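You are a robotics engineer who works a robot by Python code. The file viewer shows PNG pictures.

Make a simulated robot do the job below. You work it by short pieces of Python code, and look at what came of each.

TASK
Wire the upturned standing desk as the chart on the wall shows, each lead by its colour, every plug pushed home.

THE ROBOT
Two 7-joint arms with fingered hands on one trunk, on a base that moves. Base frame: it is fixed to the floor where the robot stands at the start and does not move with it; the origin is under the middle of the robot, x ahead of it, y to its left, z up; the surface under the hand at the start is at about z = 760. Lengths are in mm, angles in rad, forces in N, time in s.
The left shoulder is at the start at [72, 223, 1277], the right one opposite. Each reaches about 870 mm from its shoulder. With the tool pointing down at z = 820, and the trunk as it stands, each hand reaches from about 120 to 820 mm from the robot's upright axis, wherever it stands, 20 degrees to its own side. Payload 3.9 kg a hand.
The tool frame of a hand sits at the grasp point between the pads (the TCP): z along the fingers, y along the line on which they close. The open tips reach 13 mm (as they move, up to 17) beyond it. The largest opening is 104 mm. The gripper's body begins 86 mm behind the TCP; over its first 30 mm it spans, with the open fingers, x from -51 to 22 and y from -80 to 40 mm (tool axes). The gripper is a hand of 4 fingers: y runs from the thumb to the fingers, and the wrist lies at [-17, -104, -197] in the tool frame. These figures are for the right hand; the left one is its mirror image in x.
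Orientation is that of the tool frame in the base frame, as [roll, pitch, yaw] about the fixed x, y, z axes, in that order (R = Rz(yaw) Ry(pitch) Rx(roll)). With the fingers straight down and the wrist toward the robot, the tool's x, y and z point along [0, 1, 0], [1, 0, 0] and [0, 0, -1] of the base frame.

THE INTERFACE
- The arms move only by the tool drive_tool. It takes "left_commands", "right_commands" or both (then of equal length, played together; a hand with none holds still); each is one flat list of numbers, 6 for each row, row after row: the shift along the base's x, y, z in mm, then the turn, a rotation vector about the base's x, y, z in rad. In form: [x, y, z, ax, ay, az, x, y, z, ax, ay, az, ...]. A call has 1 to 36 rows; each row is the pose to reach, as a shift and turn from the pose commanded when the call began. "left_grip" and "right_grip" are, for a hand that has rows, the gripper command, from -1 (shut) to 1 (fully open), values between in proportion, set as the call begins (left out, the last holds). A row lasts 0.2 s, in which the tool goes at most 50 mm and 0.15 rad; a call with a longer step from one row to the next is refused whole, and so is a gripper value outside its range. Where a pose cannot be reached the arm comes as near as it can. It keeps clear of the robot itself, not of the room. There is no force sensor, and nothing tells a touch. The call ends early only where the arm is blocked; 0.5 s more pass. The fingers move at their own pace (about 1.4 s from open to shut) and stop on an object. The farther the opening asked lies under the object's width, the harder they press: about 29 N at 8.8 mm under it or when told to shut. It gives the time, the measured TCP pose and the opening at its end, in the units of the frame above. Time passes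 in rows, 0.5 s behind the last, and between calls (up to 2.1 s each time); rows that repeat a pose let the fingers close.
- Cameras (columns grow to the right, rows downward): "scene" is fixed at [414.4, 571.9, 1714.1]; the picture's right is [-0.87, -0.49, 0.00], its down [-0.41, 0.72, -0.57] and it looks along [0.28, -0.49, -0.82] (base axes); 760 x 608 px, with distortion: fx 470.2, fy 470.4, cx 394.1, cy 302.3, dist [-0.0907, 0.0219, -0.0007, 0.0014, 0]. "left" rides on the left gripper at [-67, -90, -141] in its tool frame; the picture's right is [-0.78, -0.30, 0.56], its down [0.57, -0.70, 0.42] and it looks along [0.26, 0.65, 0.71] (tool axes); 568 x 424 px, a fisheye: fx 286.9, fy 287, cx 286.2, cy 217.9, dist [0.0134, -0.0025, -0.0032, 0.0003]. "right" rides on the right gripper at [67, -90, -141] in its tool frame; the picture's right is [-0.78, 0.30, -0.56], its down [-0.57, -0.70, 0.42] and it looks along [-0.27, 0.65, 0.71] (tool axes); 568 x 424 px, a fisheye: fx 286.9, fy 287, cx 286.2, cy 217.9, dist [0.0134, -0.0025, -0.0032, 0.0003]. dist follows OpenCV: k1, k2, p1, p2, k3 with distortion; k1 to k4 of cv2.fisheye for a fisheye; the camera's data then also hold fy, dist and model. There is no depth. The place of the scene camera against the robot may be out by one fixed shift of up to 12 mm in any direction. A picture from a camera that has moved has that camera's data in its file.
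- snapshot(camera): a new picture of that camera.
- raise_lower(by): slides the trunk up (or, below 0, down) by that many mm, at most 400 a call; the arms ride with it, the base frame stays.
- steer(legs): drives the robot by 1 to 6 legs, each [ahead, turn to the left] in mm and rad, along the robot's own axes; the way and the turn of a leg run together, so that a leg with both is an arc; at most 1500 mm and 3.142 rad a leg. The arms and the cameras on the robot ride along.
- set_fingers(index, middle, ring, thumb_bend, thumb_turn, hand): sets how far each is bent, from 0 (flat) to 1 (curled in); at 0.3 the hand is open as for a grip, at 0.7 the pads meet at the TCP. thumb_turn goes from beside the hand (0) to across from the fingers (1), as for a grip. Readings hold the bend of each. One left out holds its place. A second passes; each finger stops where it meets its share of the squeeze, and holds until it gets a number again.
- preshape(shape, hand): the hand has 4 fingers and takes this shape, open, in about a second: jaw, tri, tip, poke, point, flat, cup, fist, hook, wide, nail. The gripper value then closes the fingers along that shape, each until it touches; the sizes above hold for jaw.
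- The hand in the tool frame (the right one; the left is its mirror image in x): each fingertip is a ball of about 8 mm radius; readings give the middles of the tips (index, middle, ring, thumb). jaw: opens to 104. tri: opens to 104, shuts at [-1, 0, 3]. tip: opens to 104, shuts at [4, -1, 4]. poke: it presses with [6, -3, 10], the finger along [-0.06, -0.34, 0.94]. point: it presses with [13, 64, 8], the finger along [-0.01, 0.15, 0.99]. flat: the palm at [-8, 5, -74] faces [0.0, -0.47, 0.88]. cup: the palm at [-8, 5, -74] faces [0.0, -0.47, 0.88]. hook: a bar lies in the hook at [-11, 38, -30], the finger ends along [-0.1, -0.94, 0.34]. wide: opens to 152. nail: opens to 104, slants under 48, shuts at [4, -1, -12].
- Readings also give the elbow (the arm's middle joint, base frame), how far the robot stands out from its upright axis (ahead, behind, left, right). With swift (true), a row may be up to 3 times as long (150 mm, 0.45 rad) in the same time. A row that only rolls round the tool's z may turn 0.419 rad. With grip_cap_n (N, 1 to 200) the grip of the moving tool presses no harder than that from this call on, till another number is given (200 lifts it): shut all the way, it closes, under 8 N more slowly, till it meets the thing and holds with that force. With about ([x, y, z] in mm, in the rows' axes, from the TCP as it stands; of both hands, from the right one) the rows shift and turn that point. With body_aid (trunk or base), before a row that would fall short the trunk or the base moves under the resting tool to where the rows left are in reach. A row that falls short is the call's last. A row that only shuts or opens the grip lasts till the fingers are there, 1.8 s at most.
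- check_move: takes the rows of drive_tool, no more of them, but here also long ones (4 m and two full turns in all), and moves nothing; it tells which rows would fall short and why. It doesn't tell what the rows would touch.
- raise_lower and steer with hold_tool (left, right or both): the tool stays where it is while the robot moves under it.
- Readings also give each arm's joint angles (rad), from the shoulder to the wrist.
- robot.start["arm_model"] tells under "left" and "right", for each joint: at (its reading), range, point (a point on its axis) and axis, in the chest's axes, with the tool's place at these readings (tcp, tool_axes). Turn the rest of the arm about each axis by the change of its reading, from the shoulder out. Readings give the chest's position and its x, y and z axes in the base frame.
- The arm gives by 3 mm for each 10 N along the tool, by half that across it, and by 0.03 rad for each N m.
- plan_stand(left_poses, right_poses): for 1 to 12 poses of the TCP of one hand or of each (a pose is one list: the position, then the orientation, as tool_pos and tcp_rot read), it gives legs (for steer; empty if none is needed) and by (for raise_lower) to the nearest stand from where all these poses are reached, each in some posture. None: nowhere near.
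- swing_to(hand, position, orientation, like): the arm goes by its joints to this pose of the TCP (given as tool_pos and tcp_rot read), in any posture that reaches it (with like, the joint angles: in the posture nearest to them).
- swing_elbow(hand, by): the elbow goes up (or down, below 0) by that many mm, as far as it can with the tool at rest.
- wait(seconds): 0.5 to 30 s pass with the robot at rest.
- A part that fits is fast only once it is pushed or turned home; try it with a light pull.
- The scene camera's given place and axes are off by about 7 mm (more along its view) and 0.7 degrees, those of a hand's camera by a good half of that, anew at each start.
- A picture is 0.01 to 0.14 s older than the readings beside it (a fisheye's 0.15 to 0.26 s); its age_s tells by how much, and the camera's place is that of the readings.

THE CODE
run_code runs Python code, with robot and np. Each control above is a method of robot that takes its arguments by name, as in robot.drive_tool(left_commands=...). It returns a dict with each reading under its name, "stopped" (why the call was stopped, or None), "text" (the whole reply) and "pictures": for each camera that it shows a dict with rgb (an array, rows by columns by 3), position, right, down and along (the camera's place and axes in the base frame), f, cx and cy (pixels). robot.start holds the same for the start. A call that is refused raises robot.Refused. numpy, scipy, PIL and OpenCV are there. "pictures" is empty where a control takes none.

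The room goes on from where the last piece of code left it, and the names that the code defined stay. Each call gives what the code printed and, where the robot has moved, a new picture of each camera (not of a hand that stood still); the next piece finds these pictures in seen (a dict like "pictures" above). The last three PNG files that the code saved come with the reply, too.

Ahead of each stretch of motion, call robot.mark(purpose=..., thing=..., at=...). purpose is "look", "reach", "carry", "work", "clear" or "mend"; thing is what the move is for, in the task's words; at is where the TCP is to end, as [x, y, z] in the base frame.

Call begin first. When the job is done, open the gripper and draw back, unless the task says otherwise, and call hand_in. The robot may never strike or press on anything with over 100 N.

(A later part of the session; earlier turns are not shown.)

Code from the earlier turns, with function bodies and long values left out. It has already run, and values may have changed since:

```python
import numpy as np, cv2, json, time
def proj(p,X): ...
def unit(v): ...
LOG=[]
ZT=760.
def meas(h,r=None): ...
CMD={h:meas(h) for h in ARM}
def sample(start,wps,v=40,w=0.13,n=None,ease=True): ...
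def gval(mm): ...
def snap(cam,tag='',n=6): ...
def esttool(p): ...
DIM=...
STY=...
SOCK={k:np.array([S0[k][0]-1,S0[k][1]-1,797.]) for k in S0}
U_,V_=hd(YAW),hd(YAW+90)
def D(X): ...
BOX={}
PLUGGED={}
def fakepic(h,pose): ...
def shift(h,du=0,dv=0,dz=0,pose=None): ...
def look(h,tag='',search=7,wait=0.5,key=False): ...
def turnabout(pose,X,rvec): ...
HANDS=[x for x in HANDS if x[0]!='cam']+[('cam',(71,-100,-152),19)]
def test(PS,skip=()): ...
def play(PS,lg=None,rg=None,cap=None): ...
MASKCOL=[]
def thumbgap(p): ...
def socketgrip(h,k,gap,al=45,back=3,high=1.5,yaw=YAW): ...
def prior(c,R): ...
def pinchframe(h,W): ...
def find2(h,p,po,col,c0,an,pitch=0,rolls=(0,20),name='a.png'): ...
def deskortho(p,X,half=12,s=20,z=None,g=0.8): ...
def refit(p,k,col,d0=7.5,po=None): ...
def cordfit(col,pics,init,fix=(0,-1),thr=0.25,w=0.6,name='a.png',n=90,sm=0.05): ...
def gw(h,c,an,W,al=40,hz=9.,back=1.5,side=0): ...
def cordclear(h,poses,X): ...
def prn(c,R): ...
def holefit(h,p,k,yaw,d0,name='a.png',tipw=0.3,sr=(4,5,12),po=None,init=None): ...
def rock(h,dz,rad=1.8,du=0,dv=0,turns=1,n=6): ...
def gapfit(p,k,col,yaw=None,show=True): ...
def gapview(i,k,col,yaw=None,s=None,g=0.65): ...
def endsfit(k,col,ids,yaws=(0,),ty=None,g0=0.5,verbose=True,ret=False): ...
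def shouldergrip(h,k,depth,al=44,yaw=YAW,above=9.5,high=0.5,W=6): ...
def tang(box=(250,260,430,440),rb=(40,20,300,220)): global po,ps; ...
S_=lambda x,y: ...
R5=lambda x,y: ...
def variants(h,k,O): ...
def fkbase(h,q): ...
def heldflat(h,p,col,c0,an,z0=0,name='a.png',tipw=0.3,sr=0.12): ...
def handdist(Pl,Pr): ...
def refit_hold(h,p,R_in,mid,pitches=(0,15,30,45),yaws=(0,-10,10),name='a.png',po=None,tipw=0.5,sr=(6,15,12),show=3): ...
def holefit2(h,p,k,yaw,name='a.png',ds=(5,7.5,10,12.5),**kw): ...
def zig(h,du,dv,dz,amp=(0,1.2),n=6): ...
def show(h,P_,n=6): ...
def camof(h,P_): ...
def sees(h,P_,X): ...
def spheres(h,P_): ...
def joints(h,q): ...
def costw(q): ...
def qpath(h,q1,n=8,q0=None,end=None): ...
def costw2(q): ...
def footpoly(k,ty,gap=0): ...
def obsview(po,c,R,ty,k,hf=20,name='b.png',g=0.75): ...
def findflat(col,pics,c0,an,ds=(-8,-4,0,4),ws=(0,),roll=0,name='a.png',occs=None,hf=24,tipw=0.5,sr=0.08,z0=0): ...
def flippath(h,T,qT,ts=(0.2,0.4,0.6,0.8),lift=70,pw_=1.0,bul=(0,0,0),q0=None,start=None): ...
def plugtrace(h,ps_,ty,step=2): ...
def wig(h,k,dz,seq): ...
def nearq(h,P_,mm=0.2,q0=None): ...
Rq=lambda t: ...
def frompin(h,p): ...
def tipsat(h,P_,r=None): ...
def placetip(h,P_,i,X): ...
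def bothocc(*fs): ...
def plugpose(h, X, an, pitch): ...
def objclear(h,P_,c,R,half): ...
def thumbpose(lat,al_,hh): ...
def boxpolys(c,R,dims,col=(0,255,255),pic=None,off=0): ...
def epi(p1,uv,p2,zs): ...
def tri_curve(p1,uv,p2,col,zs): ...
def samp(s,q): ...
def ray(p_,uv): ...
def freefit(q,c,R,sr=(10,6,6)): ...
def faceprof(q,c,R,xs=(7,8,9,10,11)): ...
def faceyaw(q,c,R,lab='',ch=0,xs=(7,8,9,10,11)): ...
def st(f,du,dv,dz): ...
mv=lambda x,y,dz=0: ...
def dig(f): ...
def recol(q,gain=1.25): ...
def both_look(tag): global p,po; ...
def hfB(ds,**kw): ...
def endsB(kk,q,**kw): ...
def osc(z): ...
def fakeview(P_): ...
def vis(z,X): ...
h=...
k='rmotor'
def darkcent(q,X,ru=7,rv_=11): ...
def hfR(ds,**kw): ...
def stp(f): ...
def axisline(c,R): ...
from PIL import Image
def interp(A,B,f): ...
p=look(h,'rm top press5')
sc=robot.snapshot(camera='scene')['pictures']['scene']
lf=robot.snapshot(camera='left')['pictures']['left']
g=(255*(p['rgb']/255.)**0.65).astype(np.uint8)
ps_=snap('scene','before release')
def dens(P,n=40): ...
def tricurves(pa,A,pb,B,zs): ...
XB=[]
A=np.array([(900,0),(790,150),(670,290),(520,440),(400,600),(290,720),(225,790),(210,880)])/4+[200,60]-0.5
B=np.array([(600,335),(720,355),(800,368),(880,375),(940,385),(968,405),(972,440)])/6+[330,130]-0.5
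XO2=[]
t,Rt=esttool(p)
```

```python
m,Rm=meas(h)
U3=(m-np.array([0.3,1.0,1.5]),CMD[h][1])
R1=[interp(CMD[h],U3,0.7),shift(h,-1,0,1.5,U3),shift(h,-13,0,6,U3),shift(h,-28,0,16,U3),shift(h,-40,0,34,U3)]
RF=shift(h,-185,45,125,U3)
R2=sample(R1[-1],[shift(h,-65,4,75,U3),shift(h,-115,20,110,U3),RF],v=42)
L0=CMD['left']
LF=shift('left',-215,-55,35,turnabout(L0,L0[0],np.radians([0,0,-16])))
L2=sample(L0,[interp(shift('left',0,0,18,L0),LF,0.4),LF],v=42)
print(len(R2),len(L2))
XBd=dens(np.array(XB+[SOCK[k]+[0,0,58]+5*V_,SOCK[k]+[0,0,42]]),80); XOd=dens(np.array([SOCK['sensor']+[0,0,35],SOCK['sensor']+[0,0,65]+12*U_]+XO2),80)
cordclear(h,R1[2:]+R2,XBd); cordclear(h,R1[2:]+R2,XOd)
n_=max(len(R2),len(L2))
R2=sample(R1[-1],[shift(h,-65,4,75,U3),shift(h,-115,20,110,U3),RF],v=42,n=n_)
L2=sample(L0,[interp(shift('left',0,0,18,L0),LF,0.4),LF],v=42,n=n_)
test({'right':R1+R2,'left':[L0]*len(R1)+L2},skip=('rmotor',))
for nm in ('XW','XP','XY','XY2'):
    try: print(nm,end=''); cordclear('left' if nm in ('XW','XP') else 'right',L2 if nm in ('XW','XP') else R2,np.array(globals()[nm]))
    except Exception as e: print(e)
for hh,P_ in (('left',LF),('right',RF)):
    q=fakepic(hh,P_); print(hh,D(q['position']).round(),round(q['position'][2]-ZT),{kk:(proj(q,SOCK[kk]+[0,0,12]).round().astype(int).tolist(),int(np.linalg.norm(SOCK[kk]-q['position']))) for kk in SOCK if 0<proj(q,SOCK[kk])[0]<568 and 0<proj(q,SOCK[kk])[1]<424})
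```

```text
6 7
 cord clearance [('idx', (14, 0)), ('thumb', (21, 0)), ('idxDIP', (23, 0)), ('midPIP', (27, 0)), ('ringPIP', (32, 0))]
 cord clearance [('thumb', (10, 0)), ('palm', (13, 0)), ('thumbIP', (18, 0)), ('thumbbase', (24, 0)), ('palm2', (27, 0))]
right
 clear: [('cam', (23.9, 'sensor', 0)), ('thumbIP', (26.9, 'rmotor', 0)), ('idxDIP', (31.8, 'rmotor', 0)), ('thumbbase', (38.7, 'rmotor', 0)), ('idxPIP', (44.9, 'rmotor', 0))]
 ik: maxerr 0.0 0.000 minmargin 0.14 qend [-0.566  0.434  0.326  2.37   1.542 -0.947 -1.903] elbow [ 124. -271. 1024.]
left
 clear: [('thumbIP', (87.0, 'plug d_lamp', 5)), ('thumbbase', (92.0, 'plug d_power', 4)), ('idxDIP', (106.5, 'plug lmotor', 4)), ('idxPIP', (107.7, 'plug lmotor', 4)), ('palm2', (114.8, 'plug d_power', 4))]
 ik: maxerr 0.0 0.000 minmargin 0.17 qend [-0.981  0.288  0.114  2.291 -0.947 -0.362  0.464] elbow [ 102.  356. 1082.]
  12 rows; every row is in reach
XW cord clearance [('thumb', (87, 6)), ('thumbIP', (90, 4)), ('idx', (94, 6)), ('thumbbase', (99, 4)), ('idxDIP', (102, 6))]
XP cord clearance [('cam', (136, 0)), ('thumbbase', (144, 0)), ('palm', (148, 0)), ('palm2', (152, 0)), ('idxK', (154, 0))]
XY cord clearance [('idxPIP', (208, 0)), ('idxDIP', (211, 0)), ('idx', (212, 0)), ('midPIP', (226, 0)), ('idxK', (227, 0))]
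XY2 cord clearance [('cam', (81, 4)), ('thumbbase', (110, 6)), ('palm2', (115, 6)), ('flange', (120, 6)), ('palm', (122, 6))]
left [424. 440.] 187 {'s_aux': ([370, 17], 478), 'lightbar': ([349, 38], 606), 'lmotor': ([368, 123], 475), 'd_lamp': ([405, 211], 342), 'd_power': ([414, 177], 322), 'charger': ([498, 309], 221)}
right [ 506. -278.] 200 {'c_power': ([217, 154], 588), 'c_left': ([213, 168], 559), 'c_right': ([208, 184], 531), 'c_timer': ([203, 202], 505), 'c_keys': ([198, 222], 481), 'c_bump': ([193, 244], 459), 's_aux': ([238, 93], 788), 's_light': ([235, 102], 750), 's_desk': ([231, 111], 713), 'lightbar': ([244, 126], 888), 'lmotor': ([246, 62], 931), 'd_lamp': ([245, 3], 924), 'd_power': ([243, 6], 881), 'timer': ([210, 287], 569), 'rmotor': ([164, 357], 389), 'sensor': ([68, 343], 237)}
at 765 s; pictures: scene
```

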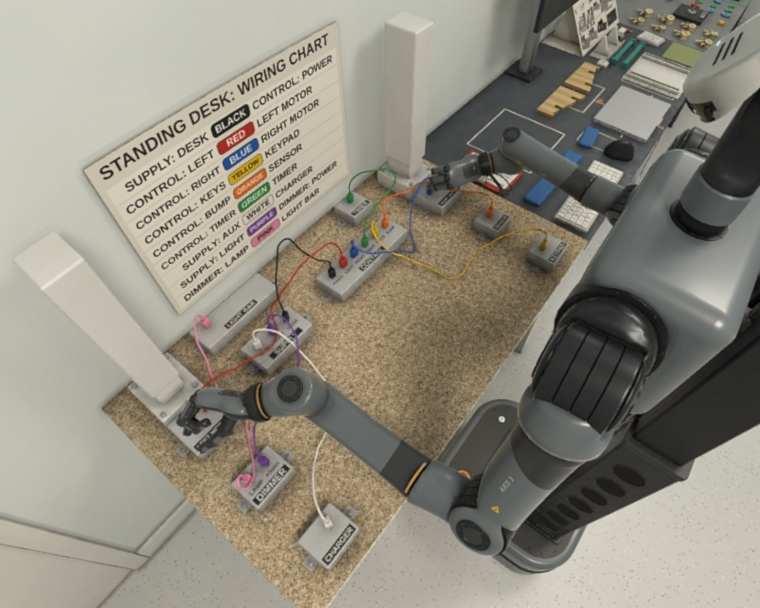

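```python
robot.mark(purpose='clear',thing='blue plug in RIGHT MOTOR',at=[float(x) for x in R1[-1][0]])
r=play({h:R1},rg=gval(25))
p=look(h,'after rmotor')
endsB('rmotor',p,yaws=(0,))
Image.fromarray(p['rgb']).resize((1136,848),Image.LANCZOS).save('b.png')
q=proj(p,SOCK['rmotor']+[0,0,14]).round().astype(int)
Image.fromarray(p['rgb'][q[1]-40:q[1]+40,q[0]-40:q[0]+40]).rotate(90).resize((880,880),Image.LANCZOS).save('c.png')
```

```text
right t 766.3 pos [ 774.6 -350.9  868.7] err [ 0.6 -0.2  1.2] [ 0.001 -0.001 -0.   ] open 26.4 tips [9.5, 20.3, 3.8] [-0.2, -20.4, 2.9] q [-0.08, 0.58, 0.13, 1.69, 1.68, -0.86, -2.14] elbow [265.0, -333.0, 1009.0]
view 489 after rmotor n [111, 124, 123, 102, 7, 7, 4, 7] res 0.13 ZT 760.32 dp [-0.539  0.682  0.792 -0.46  -0.576 -0.843] est-cmd [0.677 1.607 1.536] [-0.506 -1.723  1.061] read-cmd [ 0.451 -0.169  1.2  ]
rmotor centre h 14.08 gap 0.33 yaw -3 lean [ 1.4 -0.1] res 0.16
    view 489  bottom 0.53 (14) top 27.70 (12)
at 767 s; pictures: scene, right, b.png, c.png
```

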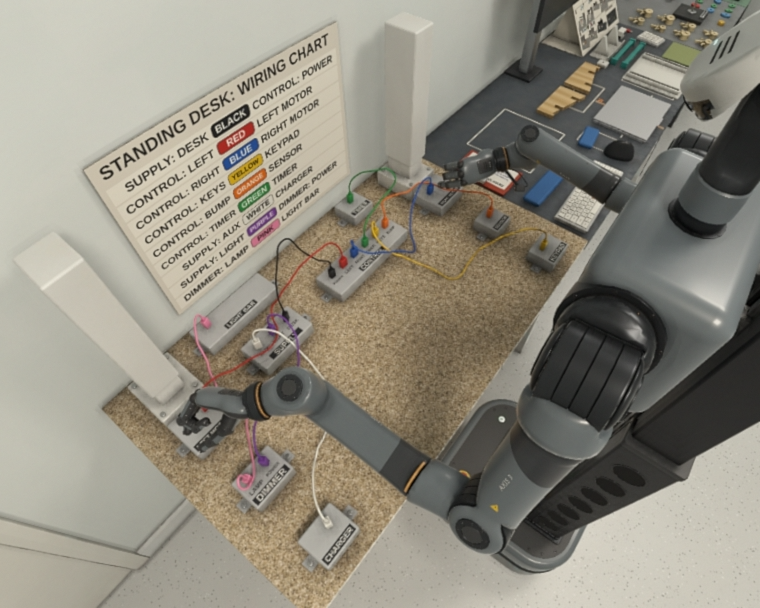

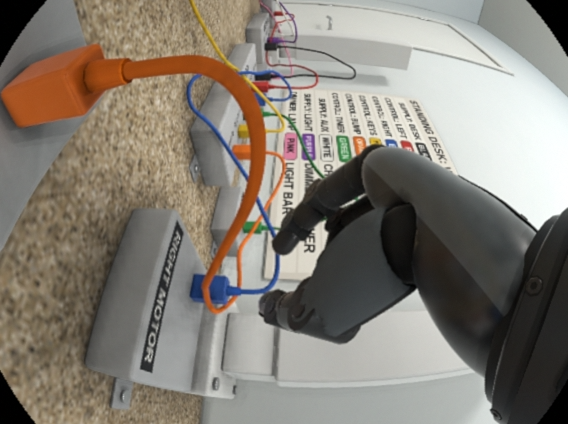

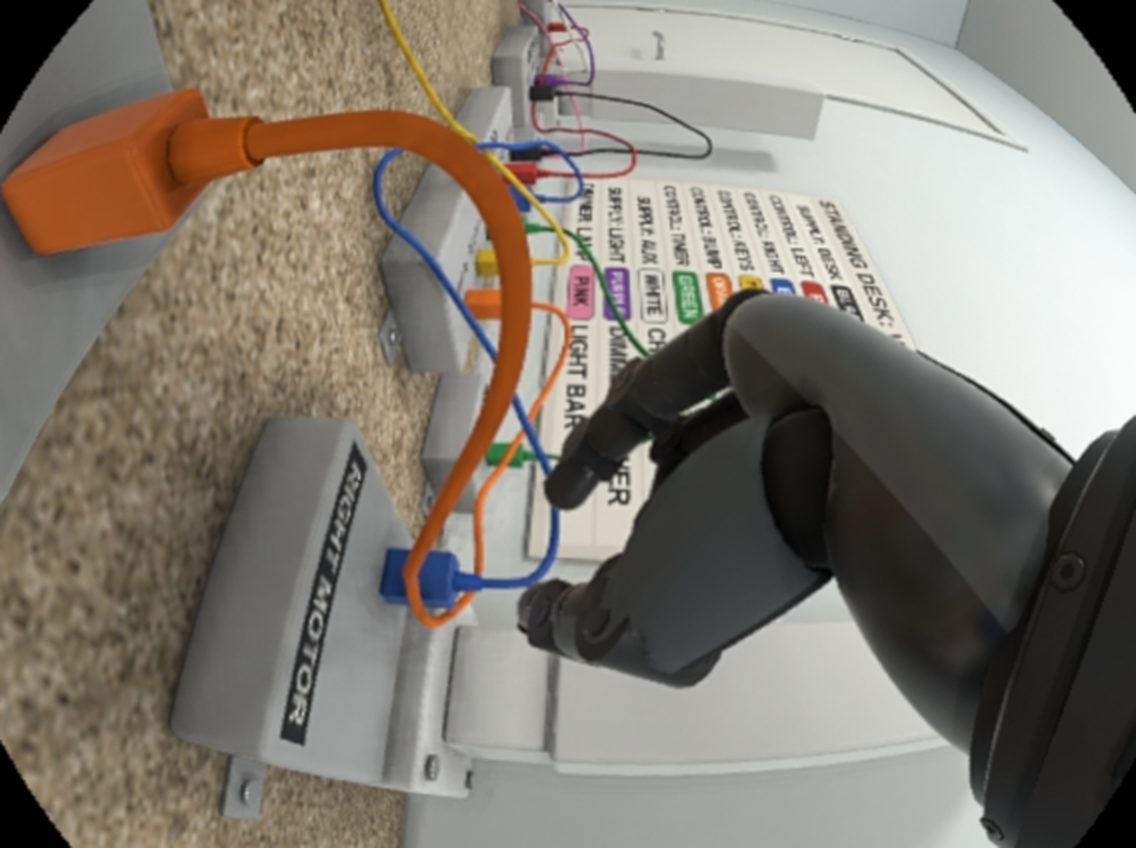

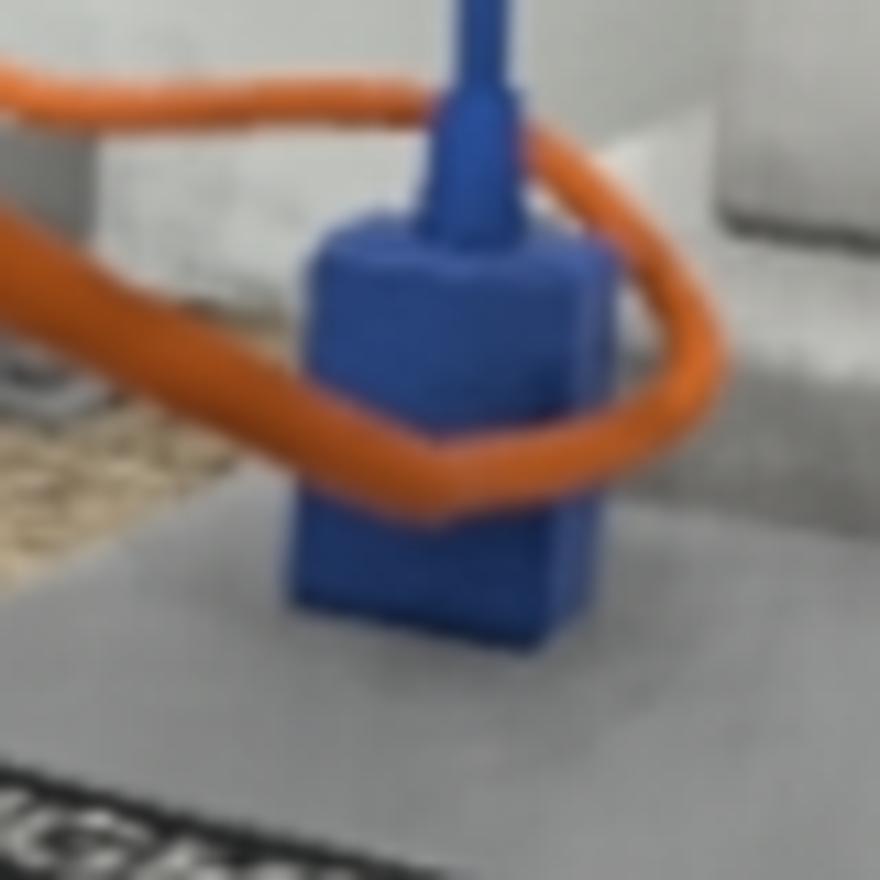

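```python
MASKCOL[:]=[]
print(PLUGGED, DIM)
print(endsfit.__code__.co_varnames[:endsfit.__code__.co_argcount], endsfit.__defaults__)
for kk,col,ids in (('sensor','orange',[489]),('c_bump','orange',[487,480]),('c_keys','yellow',[487,480]),('c_timer','green',[487,480]),('timer','green',[479,489]),('c_left','red',[487,480])):
    try: endsfit(kk,col,ids,(0,))
    except Exception as e: print(kk,'ERR',repr(e))
try: endsB('c_right',LOG[487],yaws=(0,))
except Exception as e: print(repr(e))
def tile(pic,kk,half=30,px=360):
    c0=SOCK[kk]+[0,0,14]; d_=unit(c0-pic['position']); rt=unit(np.cross(d_,[0,0,1])); dn_=np.cross(d_,rt)
    g=np.linspace(-half,half,px); X=c0+g[None,:,None]*rt+g[:,None,None]*dn_; q=proj(pic,X).astype(np.float32)
    im=cv2.remap(pic['rgb'],q[...,0],q[...,1],cv2.INTER_CUBIC); im=np.ascontiguousarray((255*(im/255.)**0.75).astype(np.uint8))
    cv2.putText(im,'%s %d'%(kk,pic['id']),(4,16),0,0.55,(255,255,0),1); return im
T_=[tile(LOG[i],kk) for kk,i in (('sensor',489),('c_bump',487),('c_keys',487),('c_timer',487),('c_right',487),('c_left',487),('timer',479),('rmotor',489))]
Image.fromarray(np.vstack([np.hstack(T_[:4]),np.hstack(T_[4:])])).save('a.png')
```

```text
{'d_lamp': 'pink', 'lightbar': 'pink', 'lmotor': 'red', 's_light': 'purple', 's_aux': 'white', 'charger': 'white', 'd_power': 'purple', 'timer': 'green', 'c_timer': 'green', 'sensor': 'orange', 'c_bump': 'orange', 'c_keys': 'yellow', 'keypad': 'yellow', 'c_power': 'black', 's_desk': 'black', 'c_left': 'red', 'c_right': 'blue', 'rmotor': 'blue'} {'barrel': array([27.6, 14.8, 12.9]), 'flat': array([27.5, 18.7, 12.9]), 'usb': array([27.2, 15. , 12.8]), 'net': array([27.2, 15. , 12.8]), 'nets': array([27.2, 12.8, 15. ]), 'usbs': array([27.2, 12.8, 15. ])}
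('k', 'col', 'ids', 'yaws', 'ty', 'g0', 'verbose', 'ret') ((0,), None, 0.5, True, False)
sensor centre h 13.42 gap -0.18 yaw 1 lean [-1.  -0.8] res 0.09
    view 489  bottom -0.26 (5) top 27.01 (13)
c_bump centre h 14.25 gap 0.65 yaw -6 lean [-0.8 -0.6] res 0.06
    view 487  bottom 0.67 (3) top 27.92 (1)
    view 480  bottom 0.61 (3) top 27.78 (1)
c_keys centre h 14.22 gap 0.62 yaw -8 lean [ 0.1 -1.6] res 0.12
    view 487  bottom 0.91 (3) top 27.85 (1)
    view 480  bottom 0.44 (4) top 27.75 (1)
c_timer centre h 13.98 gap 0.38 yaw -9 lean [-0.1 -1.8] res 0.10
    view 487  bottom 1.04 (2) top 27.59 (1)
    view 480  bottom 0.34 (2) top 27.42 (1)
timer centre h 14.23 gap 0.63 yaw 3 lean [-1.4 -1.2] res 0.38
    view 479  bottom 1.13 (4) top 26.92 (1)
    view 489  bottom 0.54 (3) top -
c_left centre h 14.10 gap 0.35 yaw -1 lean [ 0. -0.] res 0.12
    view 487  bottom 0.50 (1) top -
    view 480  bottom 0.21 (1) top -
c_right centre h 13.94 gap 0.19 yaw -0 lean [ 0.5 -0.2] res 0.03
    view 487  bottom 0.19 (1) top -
at 767 s; pictures: a.png
```

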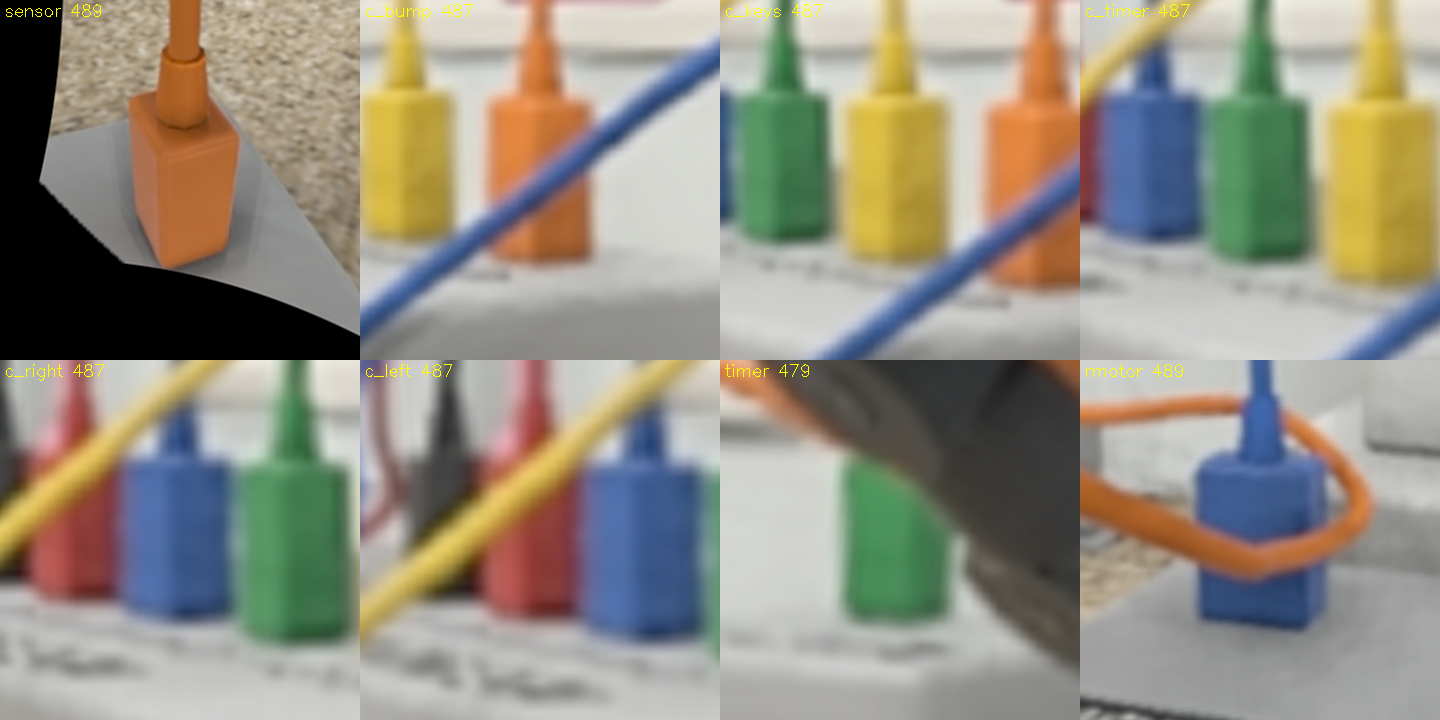

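```python
for kk,col in (('c_bump','orange'),('c_keys','yellow'),('c_timer','green')):
    for i in (457,455,459,463,465,474,478,480,484,487,489):
        q=LOG[i]; uv=proj(q,SOCK[kk]+[0,0,14])
        if not (20<uv[0]<548 and 15<uv[1]<409): continue
        try:
            print(i,q['cam'],'dist %.0f'%np.linalg.norm(q['position']-SOCK[kk]),'h %.0f'%(q['position'][2]-SOCK[kk][2]),end='  '); endsfit(kk,col,[i],(0,))
        except Exception as e: print(kk,'ERR',repr(e))
print({kk:round(SOCK[kk][2]-ZT,2) for kk in SOCK})
```

```text
457 left dist 312 h 45  c_bump centre h 14.04 gap 0.44 yaw 3 lean [-1.4  1. ] res 0.23
    view 457  bottom 1.56 (1) top 27.59 (3)
455 right dist 358 h 159  c_bump centre h 13.80 gap 0.20 yaw 1 lean [-0.1 -0.9] res 0.11
    view 455  bottom 0.54 (1) top 27.41 (3)
463 right dist 313 h 60  c_bump centre h 14.09 gap 0.49 yaw -3 lean [-1.   0.3] res 0.08
    view 463  bottom 0.54 (3) top 27.64 (1)
465 right dist 320 h 38  c_bump centre h 14.29 gap 0.69 yaw -2 lean [ 0.4 -0.6] res 0.04
    view 465  bottom 0.69 (1) top -
474 right dist 314 h 36  c_bump centre h 14.05 gap 0.45 yaw -5 lean [-0.6 -0.7] res 0.08
    view 474  bottom - top 27.64 (3)
478 right dist 317 h 24  c_bump centre h 14.66 gap 1.06 yaw -4 lean [-0.5  0.3] res 0.11
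    view 478  bottom 0.59 (2) top 28.30 (2)
480 right dist 312 h 40  c_bump centre h 14.17 gap 0.57 yaw -4 lean [-0.6 -0.4] res 0.07
    view 480  bottom 0.61 (2) top 27.75 (1)
484 right dist 321 h 40  c_bump centre h 14.02 gap 0.42 yaw -3 lean [-1.   0.2] res 0.13
    view 484  bottom 0.59 (3) top 27.55 (3)
487 right dist 319 h 38  c_bump centre h 14.29 gap 0.69 yaw -5 lean [-0.9 -0.4] res 0.11
    view 487  bottom 0.66 (3) top 27.90 (1)
489 right dist 349 h 75  c_bump centre h 14.11 gap 0.51 yaw -1 lean [-0.1 -0.2] res 0.05
    view 489  bottom 0.44 (3) top -
457 left dist 285 h 45  c_keys centre h 14.18 gap 0.58 yaw -3 lean [-2.1  2.2] res 0.27
    view 457  bottom 0.62 (8) top 27.78 (5)
455 right dist 381 h 159  c_keys centre h 13.53 gap -0.07 yaw 2 lean [-0.3 -1.4] res 0.24
    view 455  bottom 0.73 (4) top 27.00 (2)
463 right dist 347 h 60  c_keys centre h 14.02 gap 0.42 yaw -6 lean [ 0.6 -0.6] res 0.18
    view 463  bottom - top 27.57 (3)
465 right dist 355 h 38  c_keys centre h 14.13 gap 0.53 yaw -5 lean [ 0.3 -1. ] res 0.27
    view 465  bottom - top 27.73 (1)
474 right dist 348 h 36  c_keys centre h 14.15 gap 0.55 yaw -6 lean [ 0.6 -1.3] res 0.17
    view 474  bottom 0.64 (5) top 27.72 (2)
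478 right dist 352 h 24  c_keys centre h 14.76 gap 1.16 yaw -6 lean [ 0.6 -1.6] res 0.22
    view 478  bottom 0.74 (3) top 28.37 (2)
480 right dist 348 h 40  c_keys centre h 14.06 gap 0.46 yaw -5 lean [ 1.4 -1.7] res 0.18
    view 480  bottom 0.53 (4) top 27.62 (1)
484 right dist 357 h 40  c_keys centre h 14.19 gap 0.59 yaw -5 lean [ 0.5 -1.1] res 0.16
    view 484  bottom 0.40 (3) top 27.83 (1)
487 right dist 355 h 38  c_keys centre h 14.31 gap 0.71 yaw -7 lean [ 0.2 -1.4] res 0.16
    view 487  bottom 0.93 (3) top 27.86 (1)
489 right dist 381 h 75  c_keys centre h 14.49 gap 0.89 yaw -3 lean [ 1.5 -1.3] res 0.43
    view 489  bottom 0.94 (4) top -
457 left dist 263 h 45  c_timer centre h 13.92 gap 0.32 yaw -10 lean [-2.7  2.7] res 0.12
    view 457  bottom 0.67 (7) top 27.42 (5)
455 right dist 407 h 159  c_timer centre h 12.77 gap -0.83 yaw -2 lean [-0.8 -0.6] res 0.42
    view 455  bottom 0.84 (4) top 26.27 (2)
463 right dist 382 h 60  c_timer centre h 13.76 gap 0.16 yaw -5 lean [ 0.3 -1.1] res 0.22
    view 463  bottom 1.29 (3) top 27.05 (1)
465 right dist 392 h 38  c_timer centre h 14.04 gap 0.44 yaw -6 lean [ 0.7 -2. ] res 0.21
    view 465  bottom 0.97 (2) top 27.50 (1)
474 right dist 384 h 36  c_timer centre h 14.27 gap 0.67 yaw -7 lean [ 0.1 -1.8] res 0.16
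    view 474  bottom 0.89 (3) top 27.75 (1)
478 right dist 388 h 25  c_timer centre h 14.23 gap 0.63 yaw -7 lean [-0.2 -2.3] res 0.25
    view 478  bottom 0.96 (3) top 27.62 (1)
480 right dist 384 h 40  c_timer centre h 13.99 gap 0.39 yaw -8 lean [ 0.6 -1. ] res 0.14
    view 480  bottom 0.45 (2) top 27.59 (1)
484 right dist 393 h 40  c_timer centre h 14.05 gap 0.45 yaw -8 lean [ 0.8 -1.3] res 0.14
    view 484  bottom 1.05 (2) top 27.52 (1)
487 right dist 391 h 38  c_timer centre h 14.05 gap 0.45 yaw -8 lean [ 0.6 -1.4] res 0.20
    view 487  bottom 1.14 (2) top 27.52 (1)
489 right dist 415 h 75  c_timer ERR LinAlgError('Singular matrix')
{'c_power': np.float64(35.81), 'c_left': np.float64(35.81), 'c_right': np.float64(35.81), 'c_timer': np.float64(35.83), 'c_keys': np.float64(36.05), 'c_bump': np.float64(36.01), 's_aux': np.float64(35.81), 's_light': np.float64(35.84), 's_desk': np.float64(35.8), 'lightbar': np.float64(35.81), 'lmotor': np.float64(35.82), 'd_lamp': np.float64(36.53), 'd_power': np.float64(35.87), 'timer': np.float64(35.83), 'rmotor': np.float64(35.83), 'charger': np.float64(35.78), 'keypad': np.float64(35.84), 'sensor': np.float64(35.85)}
at 767 s; pictures: none, as the robot has not moved
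```

```python
RF=shift(h,-170,40,125,U3)
LF=shift('left',-205,-50,35,turnabout(L0,L0[0],np.radians([0,0,-18])))
R2=sample(CMD['right'],[shift(h,-65,4,75,U3),shift(h,-110,18,110,U3),RF],v=42,n=7)
L2=sample(L0,[interp(shift('left',0,0,18,L0),LF,0.4),LF],v=42,n=7)
if test({'right':R2,'left':L2}):
    robot.mark(purpose='clear',thing='both hands back from the wired desk',at=[float(x) for x in RF[0]])
    r=play({'right':R2,'left':L2},lg=1,rg=1)
    pr_=look('right','final'); pl_=look('left','final',wait=0)
    ps_=snap('scene','final',n=10)
    Image.fromarray(pr_['rgb']).rotate(90,expand=True).resize((848,1136),Image.LANCZOS).save('a.png')
    Image.fromarray(pl_['rgb']).rotate(-90,expand=True).resize((848,1136),Image.LANCZOS).save('b.png')
    Image.fromarray(ps_['rgb'][20:600,60:620]).resize((1400,1450),Image.LANCZOS).save('c.png')
```

```text
right
 clear: [('cam', (72.2, 'sensor', 0)), ('idxDIP', (77.0, 'plug rmotor', 0)), ('thumbbase', (77.3, 'plug sensor', 0)), ('thumbIP', (80.0, 'rmotor', 0)), ('palm2', (86.1, 'plug sensor', 0))]
 ik: maxerr 0.0 0.000 minmargin 0.18 qend [-0.543  0.515  0.307  2.331  1.575 -0.887 -1.892] elbow [ 133. -294. 1032.]
left
 clear: [('thumbIP', (87.2, 'plug d_lamp', 0)), ('thumbbase', (95.4, 'plug d_power', 0)), ('idxDIP', (109.8, 'plug d_power', 2)), ('palm', (118.9, 'plug d_power', 0)), ('palm2', (120.7, 'plug d_power', 0))]
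 ik: maxerr 0.0 0.000 minmargin 0.19 qend [-0.961  0.309  0.136  2.272 -0.888 -0.327  0.422] elbow [ 109.  362. 1081.]
  7 rows; every row is in reach
right t 768.8 pos [ 649.7 -292.2  961.4] err [-0.8  1.8  2.9] [ 0.001 -0.001 -0.   ] open 94.7 tips [12.6, 57.5, 4.2] [0.3, -60.2, 0.8] q [-0.56, 0.6, 0.29, 2.34, 1.61, -0.81, -1.88] elbow [131.0, -312.0, 1048.0]
left t 768.8 pos [627.2 498.1 948.9] err [-1.   0.7  1.6] [ 0.     0.003 -0.001] open 92.0 tips [-12.6, 57.3, 2.9] [0.2, -59.7, 0.8] q [-0.97, 0.33, 0.14, 2.27, -0.89, -0.33, 0.44] elbow [110.0, 366.0, 1082.0]
view 490 final n [124, 84, 75, 53, 70, 53, 6, 8, 10, 12] res 0.16 ZT 760.31 dp [ 0.785 -0.19   0.172 -0.416 -0.796 -1.372] est-cmd [0.368 1.151 2.604] [-0.44  -1.928  0.71 ] read-cmd [-0.651  1.553  2.8  ]
view 491 final n [43, 49, 29, 49, 16, 34, 12, 26, 15] res 0.19 ZT 760.31 dp [ 0.517 -0.183 -0.475  1.147 -0.579  0.236] est-cmd [-0.669  0.331  1.501] [ 1.883  3.122 -0.286] read-cmd [-1.     0.658  1.399]
at 776 s; pictures: scene, right, left, a.png, b.png, c.png
```

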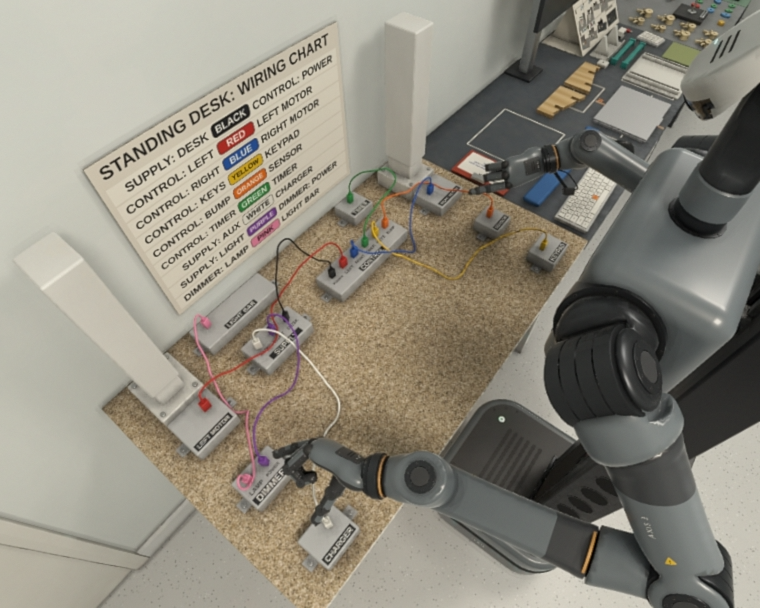

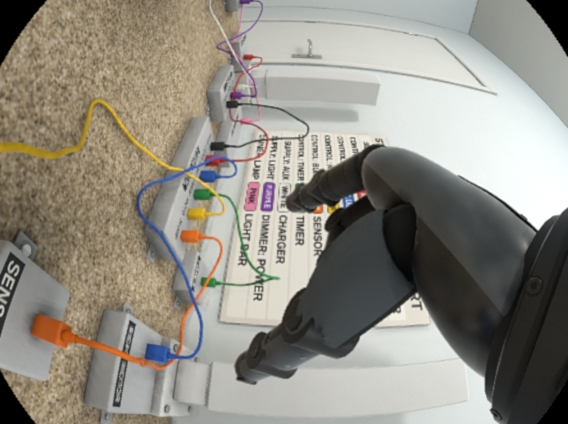

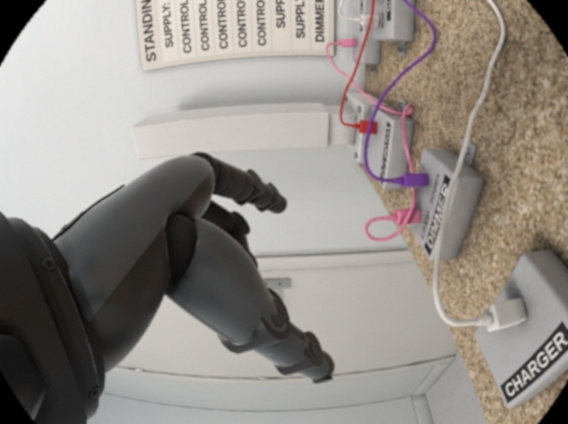

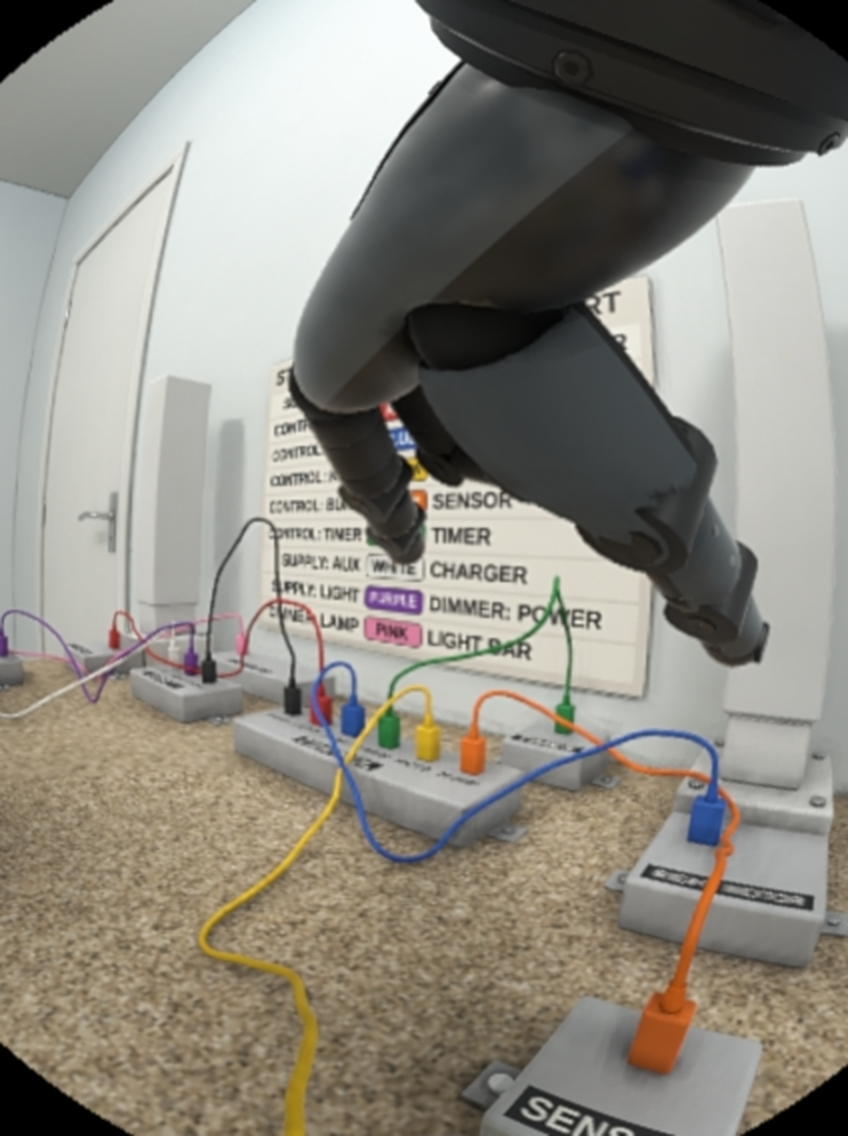

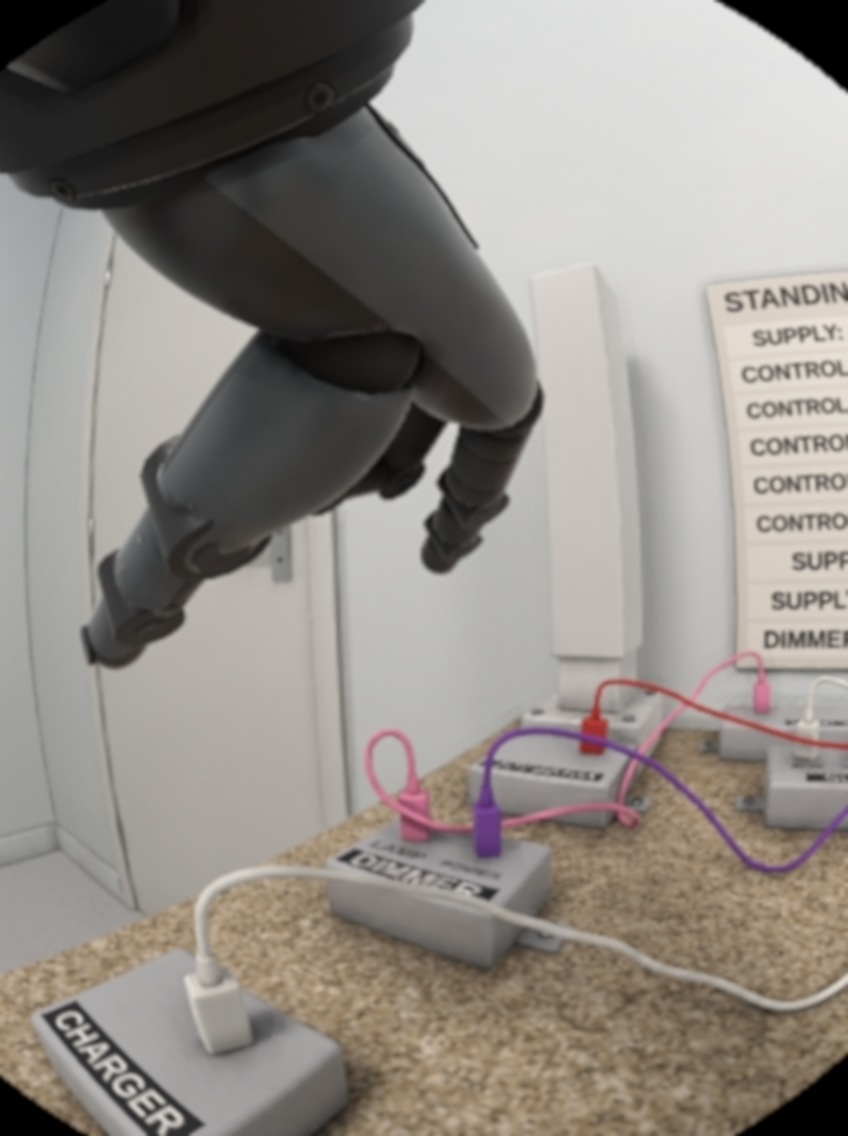

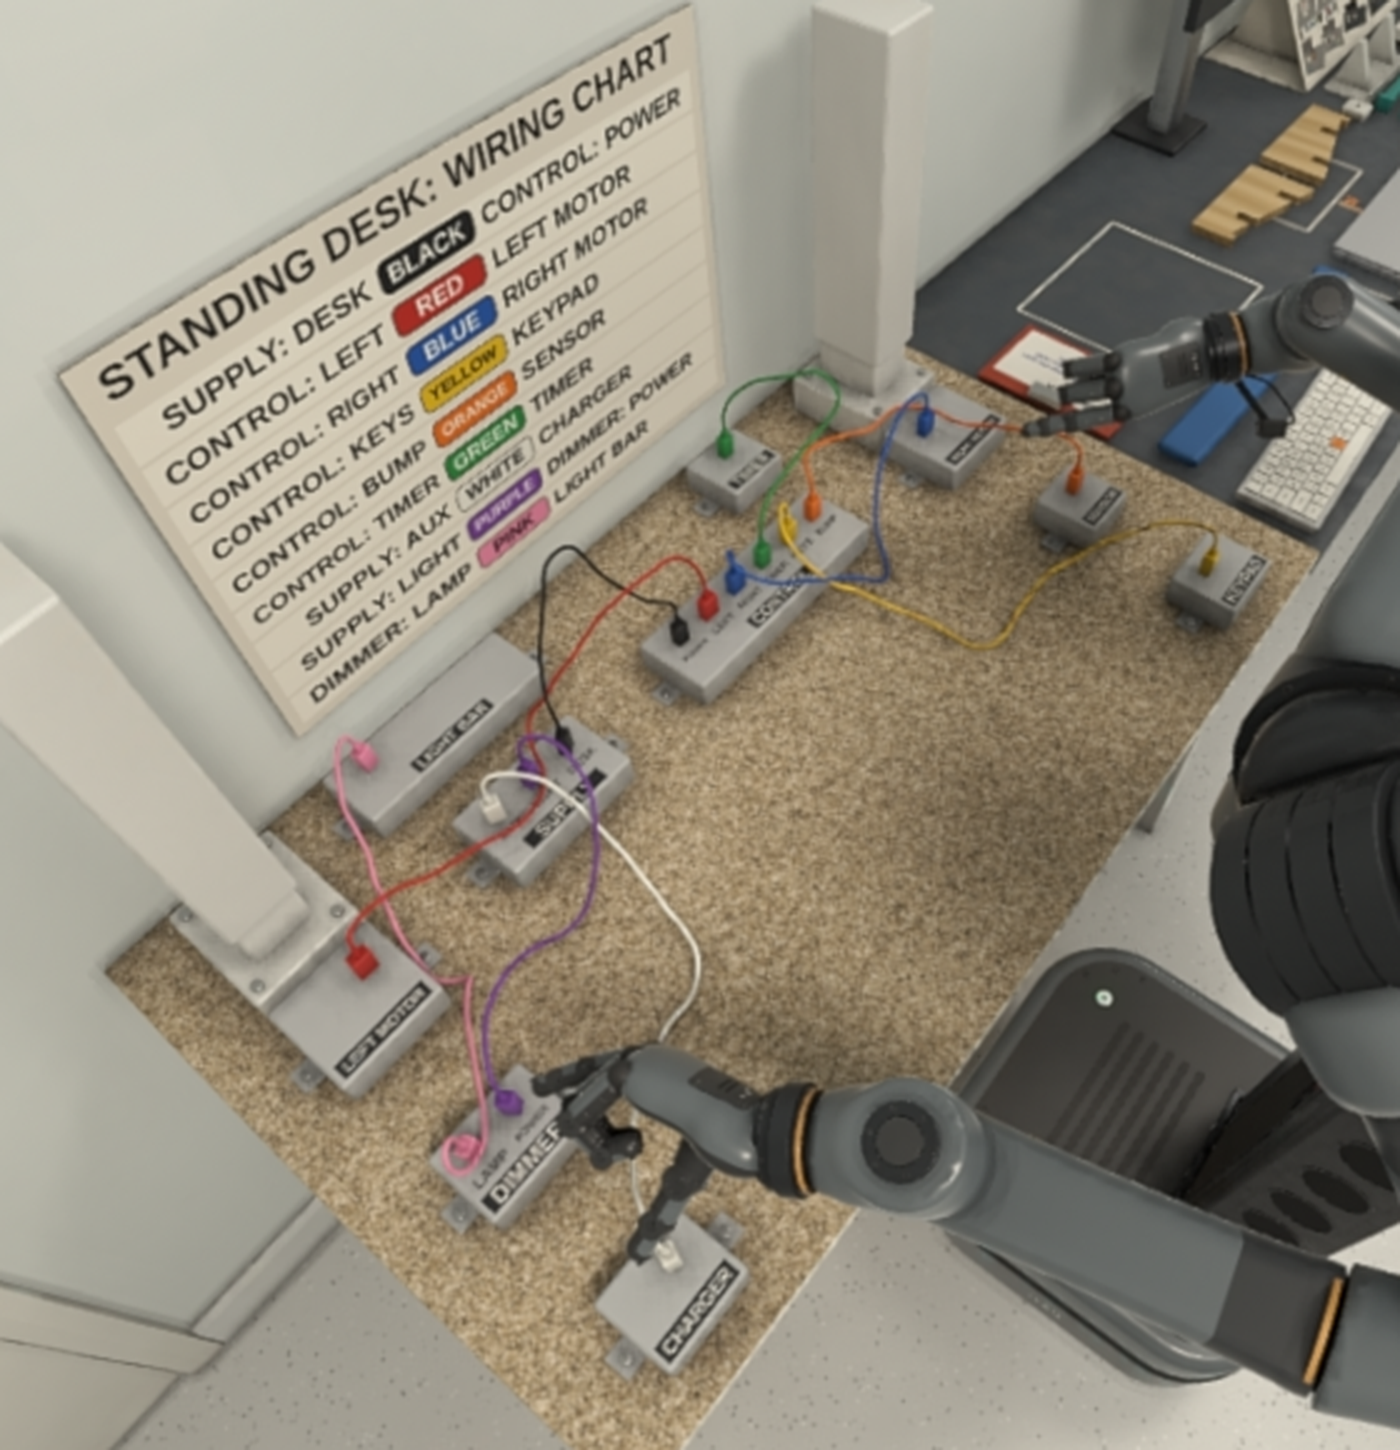

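```python
pl_=look('left','final2',wait=0); pr_=look('right','final2',wait=0)
MASKCOL[:]=[]
def topz(kk,col,i):
    q=LOG[i]
    try:
        print('%d %s dist %.0f h %.0f sockz %.2f |'%(i,q['cam'][0],np.linalg.norm(q['position']-SOCK[kk]),q['position'][2]-SOCK[kk][2],SOCK[kk][2]-ZT),end=' ')
        if col=='blue': endsB(kk,q,yaws=(0,))
        else: endsfit(kk,col,[i],(0,) if STY[kk]!='barrel' else (-60,-30,0,30,60,90))
    except Exception as e: print(kk,'ERR',repr(e))
for kk in ('charger','d_lamp','d_power','lmotor','lightbar','s_aux'): topz(kk,PLUGGED[kk],pl_['id'])
for kk in ('sensor','rmotor','timer','c_bump','c_keys','c_timer','c_right','c_power'): topz(kk,PLUGGED[kk],pr_['id'])
T_=[tile(pl_,kk) for kk in ('charger','d_lamp','d_power','lmotor','lightbar','s_aux')]+[tile(pr_,kk) for kk in ('sensor','rmotor','timer','c_bump','c_power','s_desk')]
Image.fromarray(np.vstack([np.hstack(T_[:4]),np.hstack(T_[4:8]),np.hstack(T_[8:])])).save('a.png')
```

```text
view 493 final2 n [42, 48, 28, 49, 16, 34, 13, 26, 15] res 0.19 ZT 760.32 dp [ 0.512 -0.157 -0.47   1.055 -0.58   0.191] est-cmd [-0.669  0.351  1.491] [ 1.803  3.155 -0.331] read-cmd [-1.     0.658  1.399]
view 494 final2 n [125, 84, 76, 53, 70, 52, 6, 8, 10, 11] res 0.16 ZT 760.31 dp [ 0.789 -0.175  0.161 -0.458 -0.813 -1.336] est-cmd [0.372 1.165 2.594] [-0.457 -1.945  0.712] read-cmd [-0.651  1.553  2.8  ]
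493 l dist 216 h 153 sockz 35.78 | charger centre h 14.44 gap 0.64 yaw -7 lean [-0.4  1.7] res 0.20
    view 493  bottom 0.94 (5) top 28.15 (4)
493 l dist 336 h 152 sockz 36.53 | d_lamp centre h 16.42 gap 2.62 yaw 19 lean [-0.1 -2.1] res 0.26
    view 493  bottom 2.73 (1) top 30.04 (5)
493 l dist 316 h 153 sockz 35.87 | d_power centre h 14.55 gap 0.75 yaw -56 lean [-0.3 -0.7] res 0.20
    view 493  bottom 0.77 (1) top -
493 l dist 470 h 153 sockz 35.82 | lmotor centre h 13.51 gap -0.24 yaw 1 lean [-0.9  4.3] res 0.15
    view 493  bottom 0.08 (3) top 27.04 (4)
493 l dist 602 h 153 sockz 35.81 | lightbar ERR LinAlgError('Singular matrix')
493 l dist 475 h 153 sockz 35.81 | s_aux centre h 14.05 gap 0.25 yaw -23 lean [-0.5 -0.6] res 0.14
    view 493  bottom - top 27.28 (2)
494 r dist 226 h 167 sockz 35.85 | sensor centre h 14.40 gap 0.80 yaw -2 lean [ 0.7 -0.3] res 0.02
    view 494  bottom 1.13 (2) top 27.97 (1)
494 r dist 373 h 167 sockz 35.83 | rmotor centre h 13.74 gap -0.01 yaw 1 lean [ 0.7 -0.3] res 0.15
    view 494  bottom 0.26 (5) top 26.16 (1)
494 r dist 553 h 167 sockz 35.83 | timer centre h 14.66 gap 1.06 yaw 2 lean [ 0.6 -2.2] res 0.48
    view 494  bottom 1.06 (2) top -
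494 r dist 446 h 167 sockz 36.01 | c_bump centre h 14.04 gap 0.44 yaw 1 lean [ 0.2 -0.7] res 0.07
    view 494  bottom 0.69 (2) top 27.52 (1)
494 r dist 468 h 167 sockz 36.05 | c_keys centre h 13.76 gap 0.16 yaw 3 lean [ 0.4 -1.5] res 0.29
    view 494  bottom 1.09 (3) top 26.98 (1)
494 r dist 493 h 167 sockz 35.83 | c_timer centre h 13.70 gap 0.10 yaw -0 lean [-0.6 -0.3] res 0.55
    view 494  bottom 1.53 (3) top 26.90 (1)
494 r dist 520 h 167 sockz 35.81 | c_right centre h 13.17 gap -0.58 yaw 1 lean [ 0.8 -0.3] res 0.07
    view 494  bottom 0.48 (2) top 26.82 (2)
494 r dist 579 h 167 sockz 35.81 | c_power centre h 13.94 gap 0.14 yaw -12 lean [ 0.9 -0.8] res 0.04
    view 494  bottom 0.14 (1) top -
at 781 s; pictures: a.png
```

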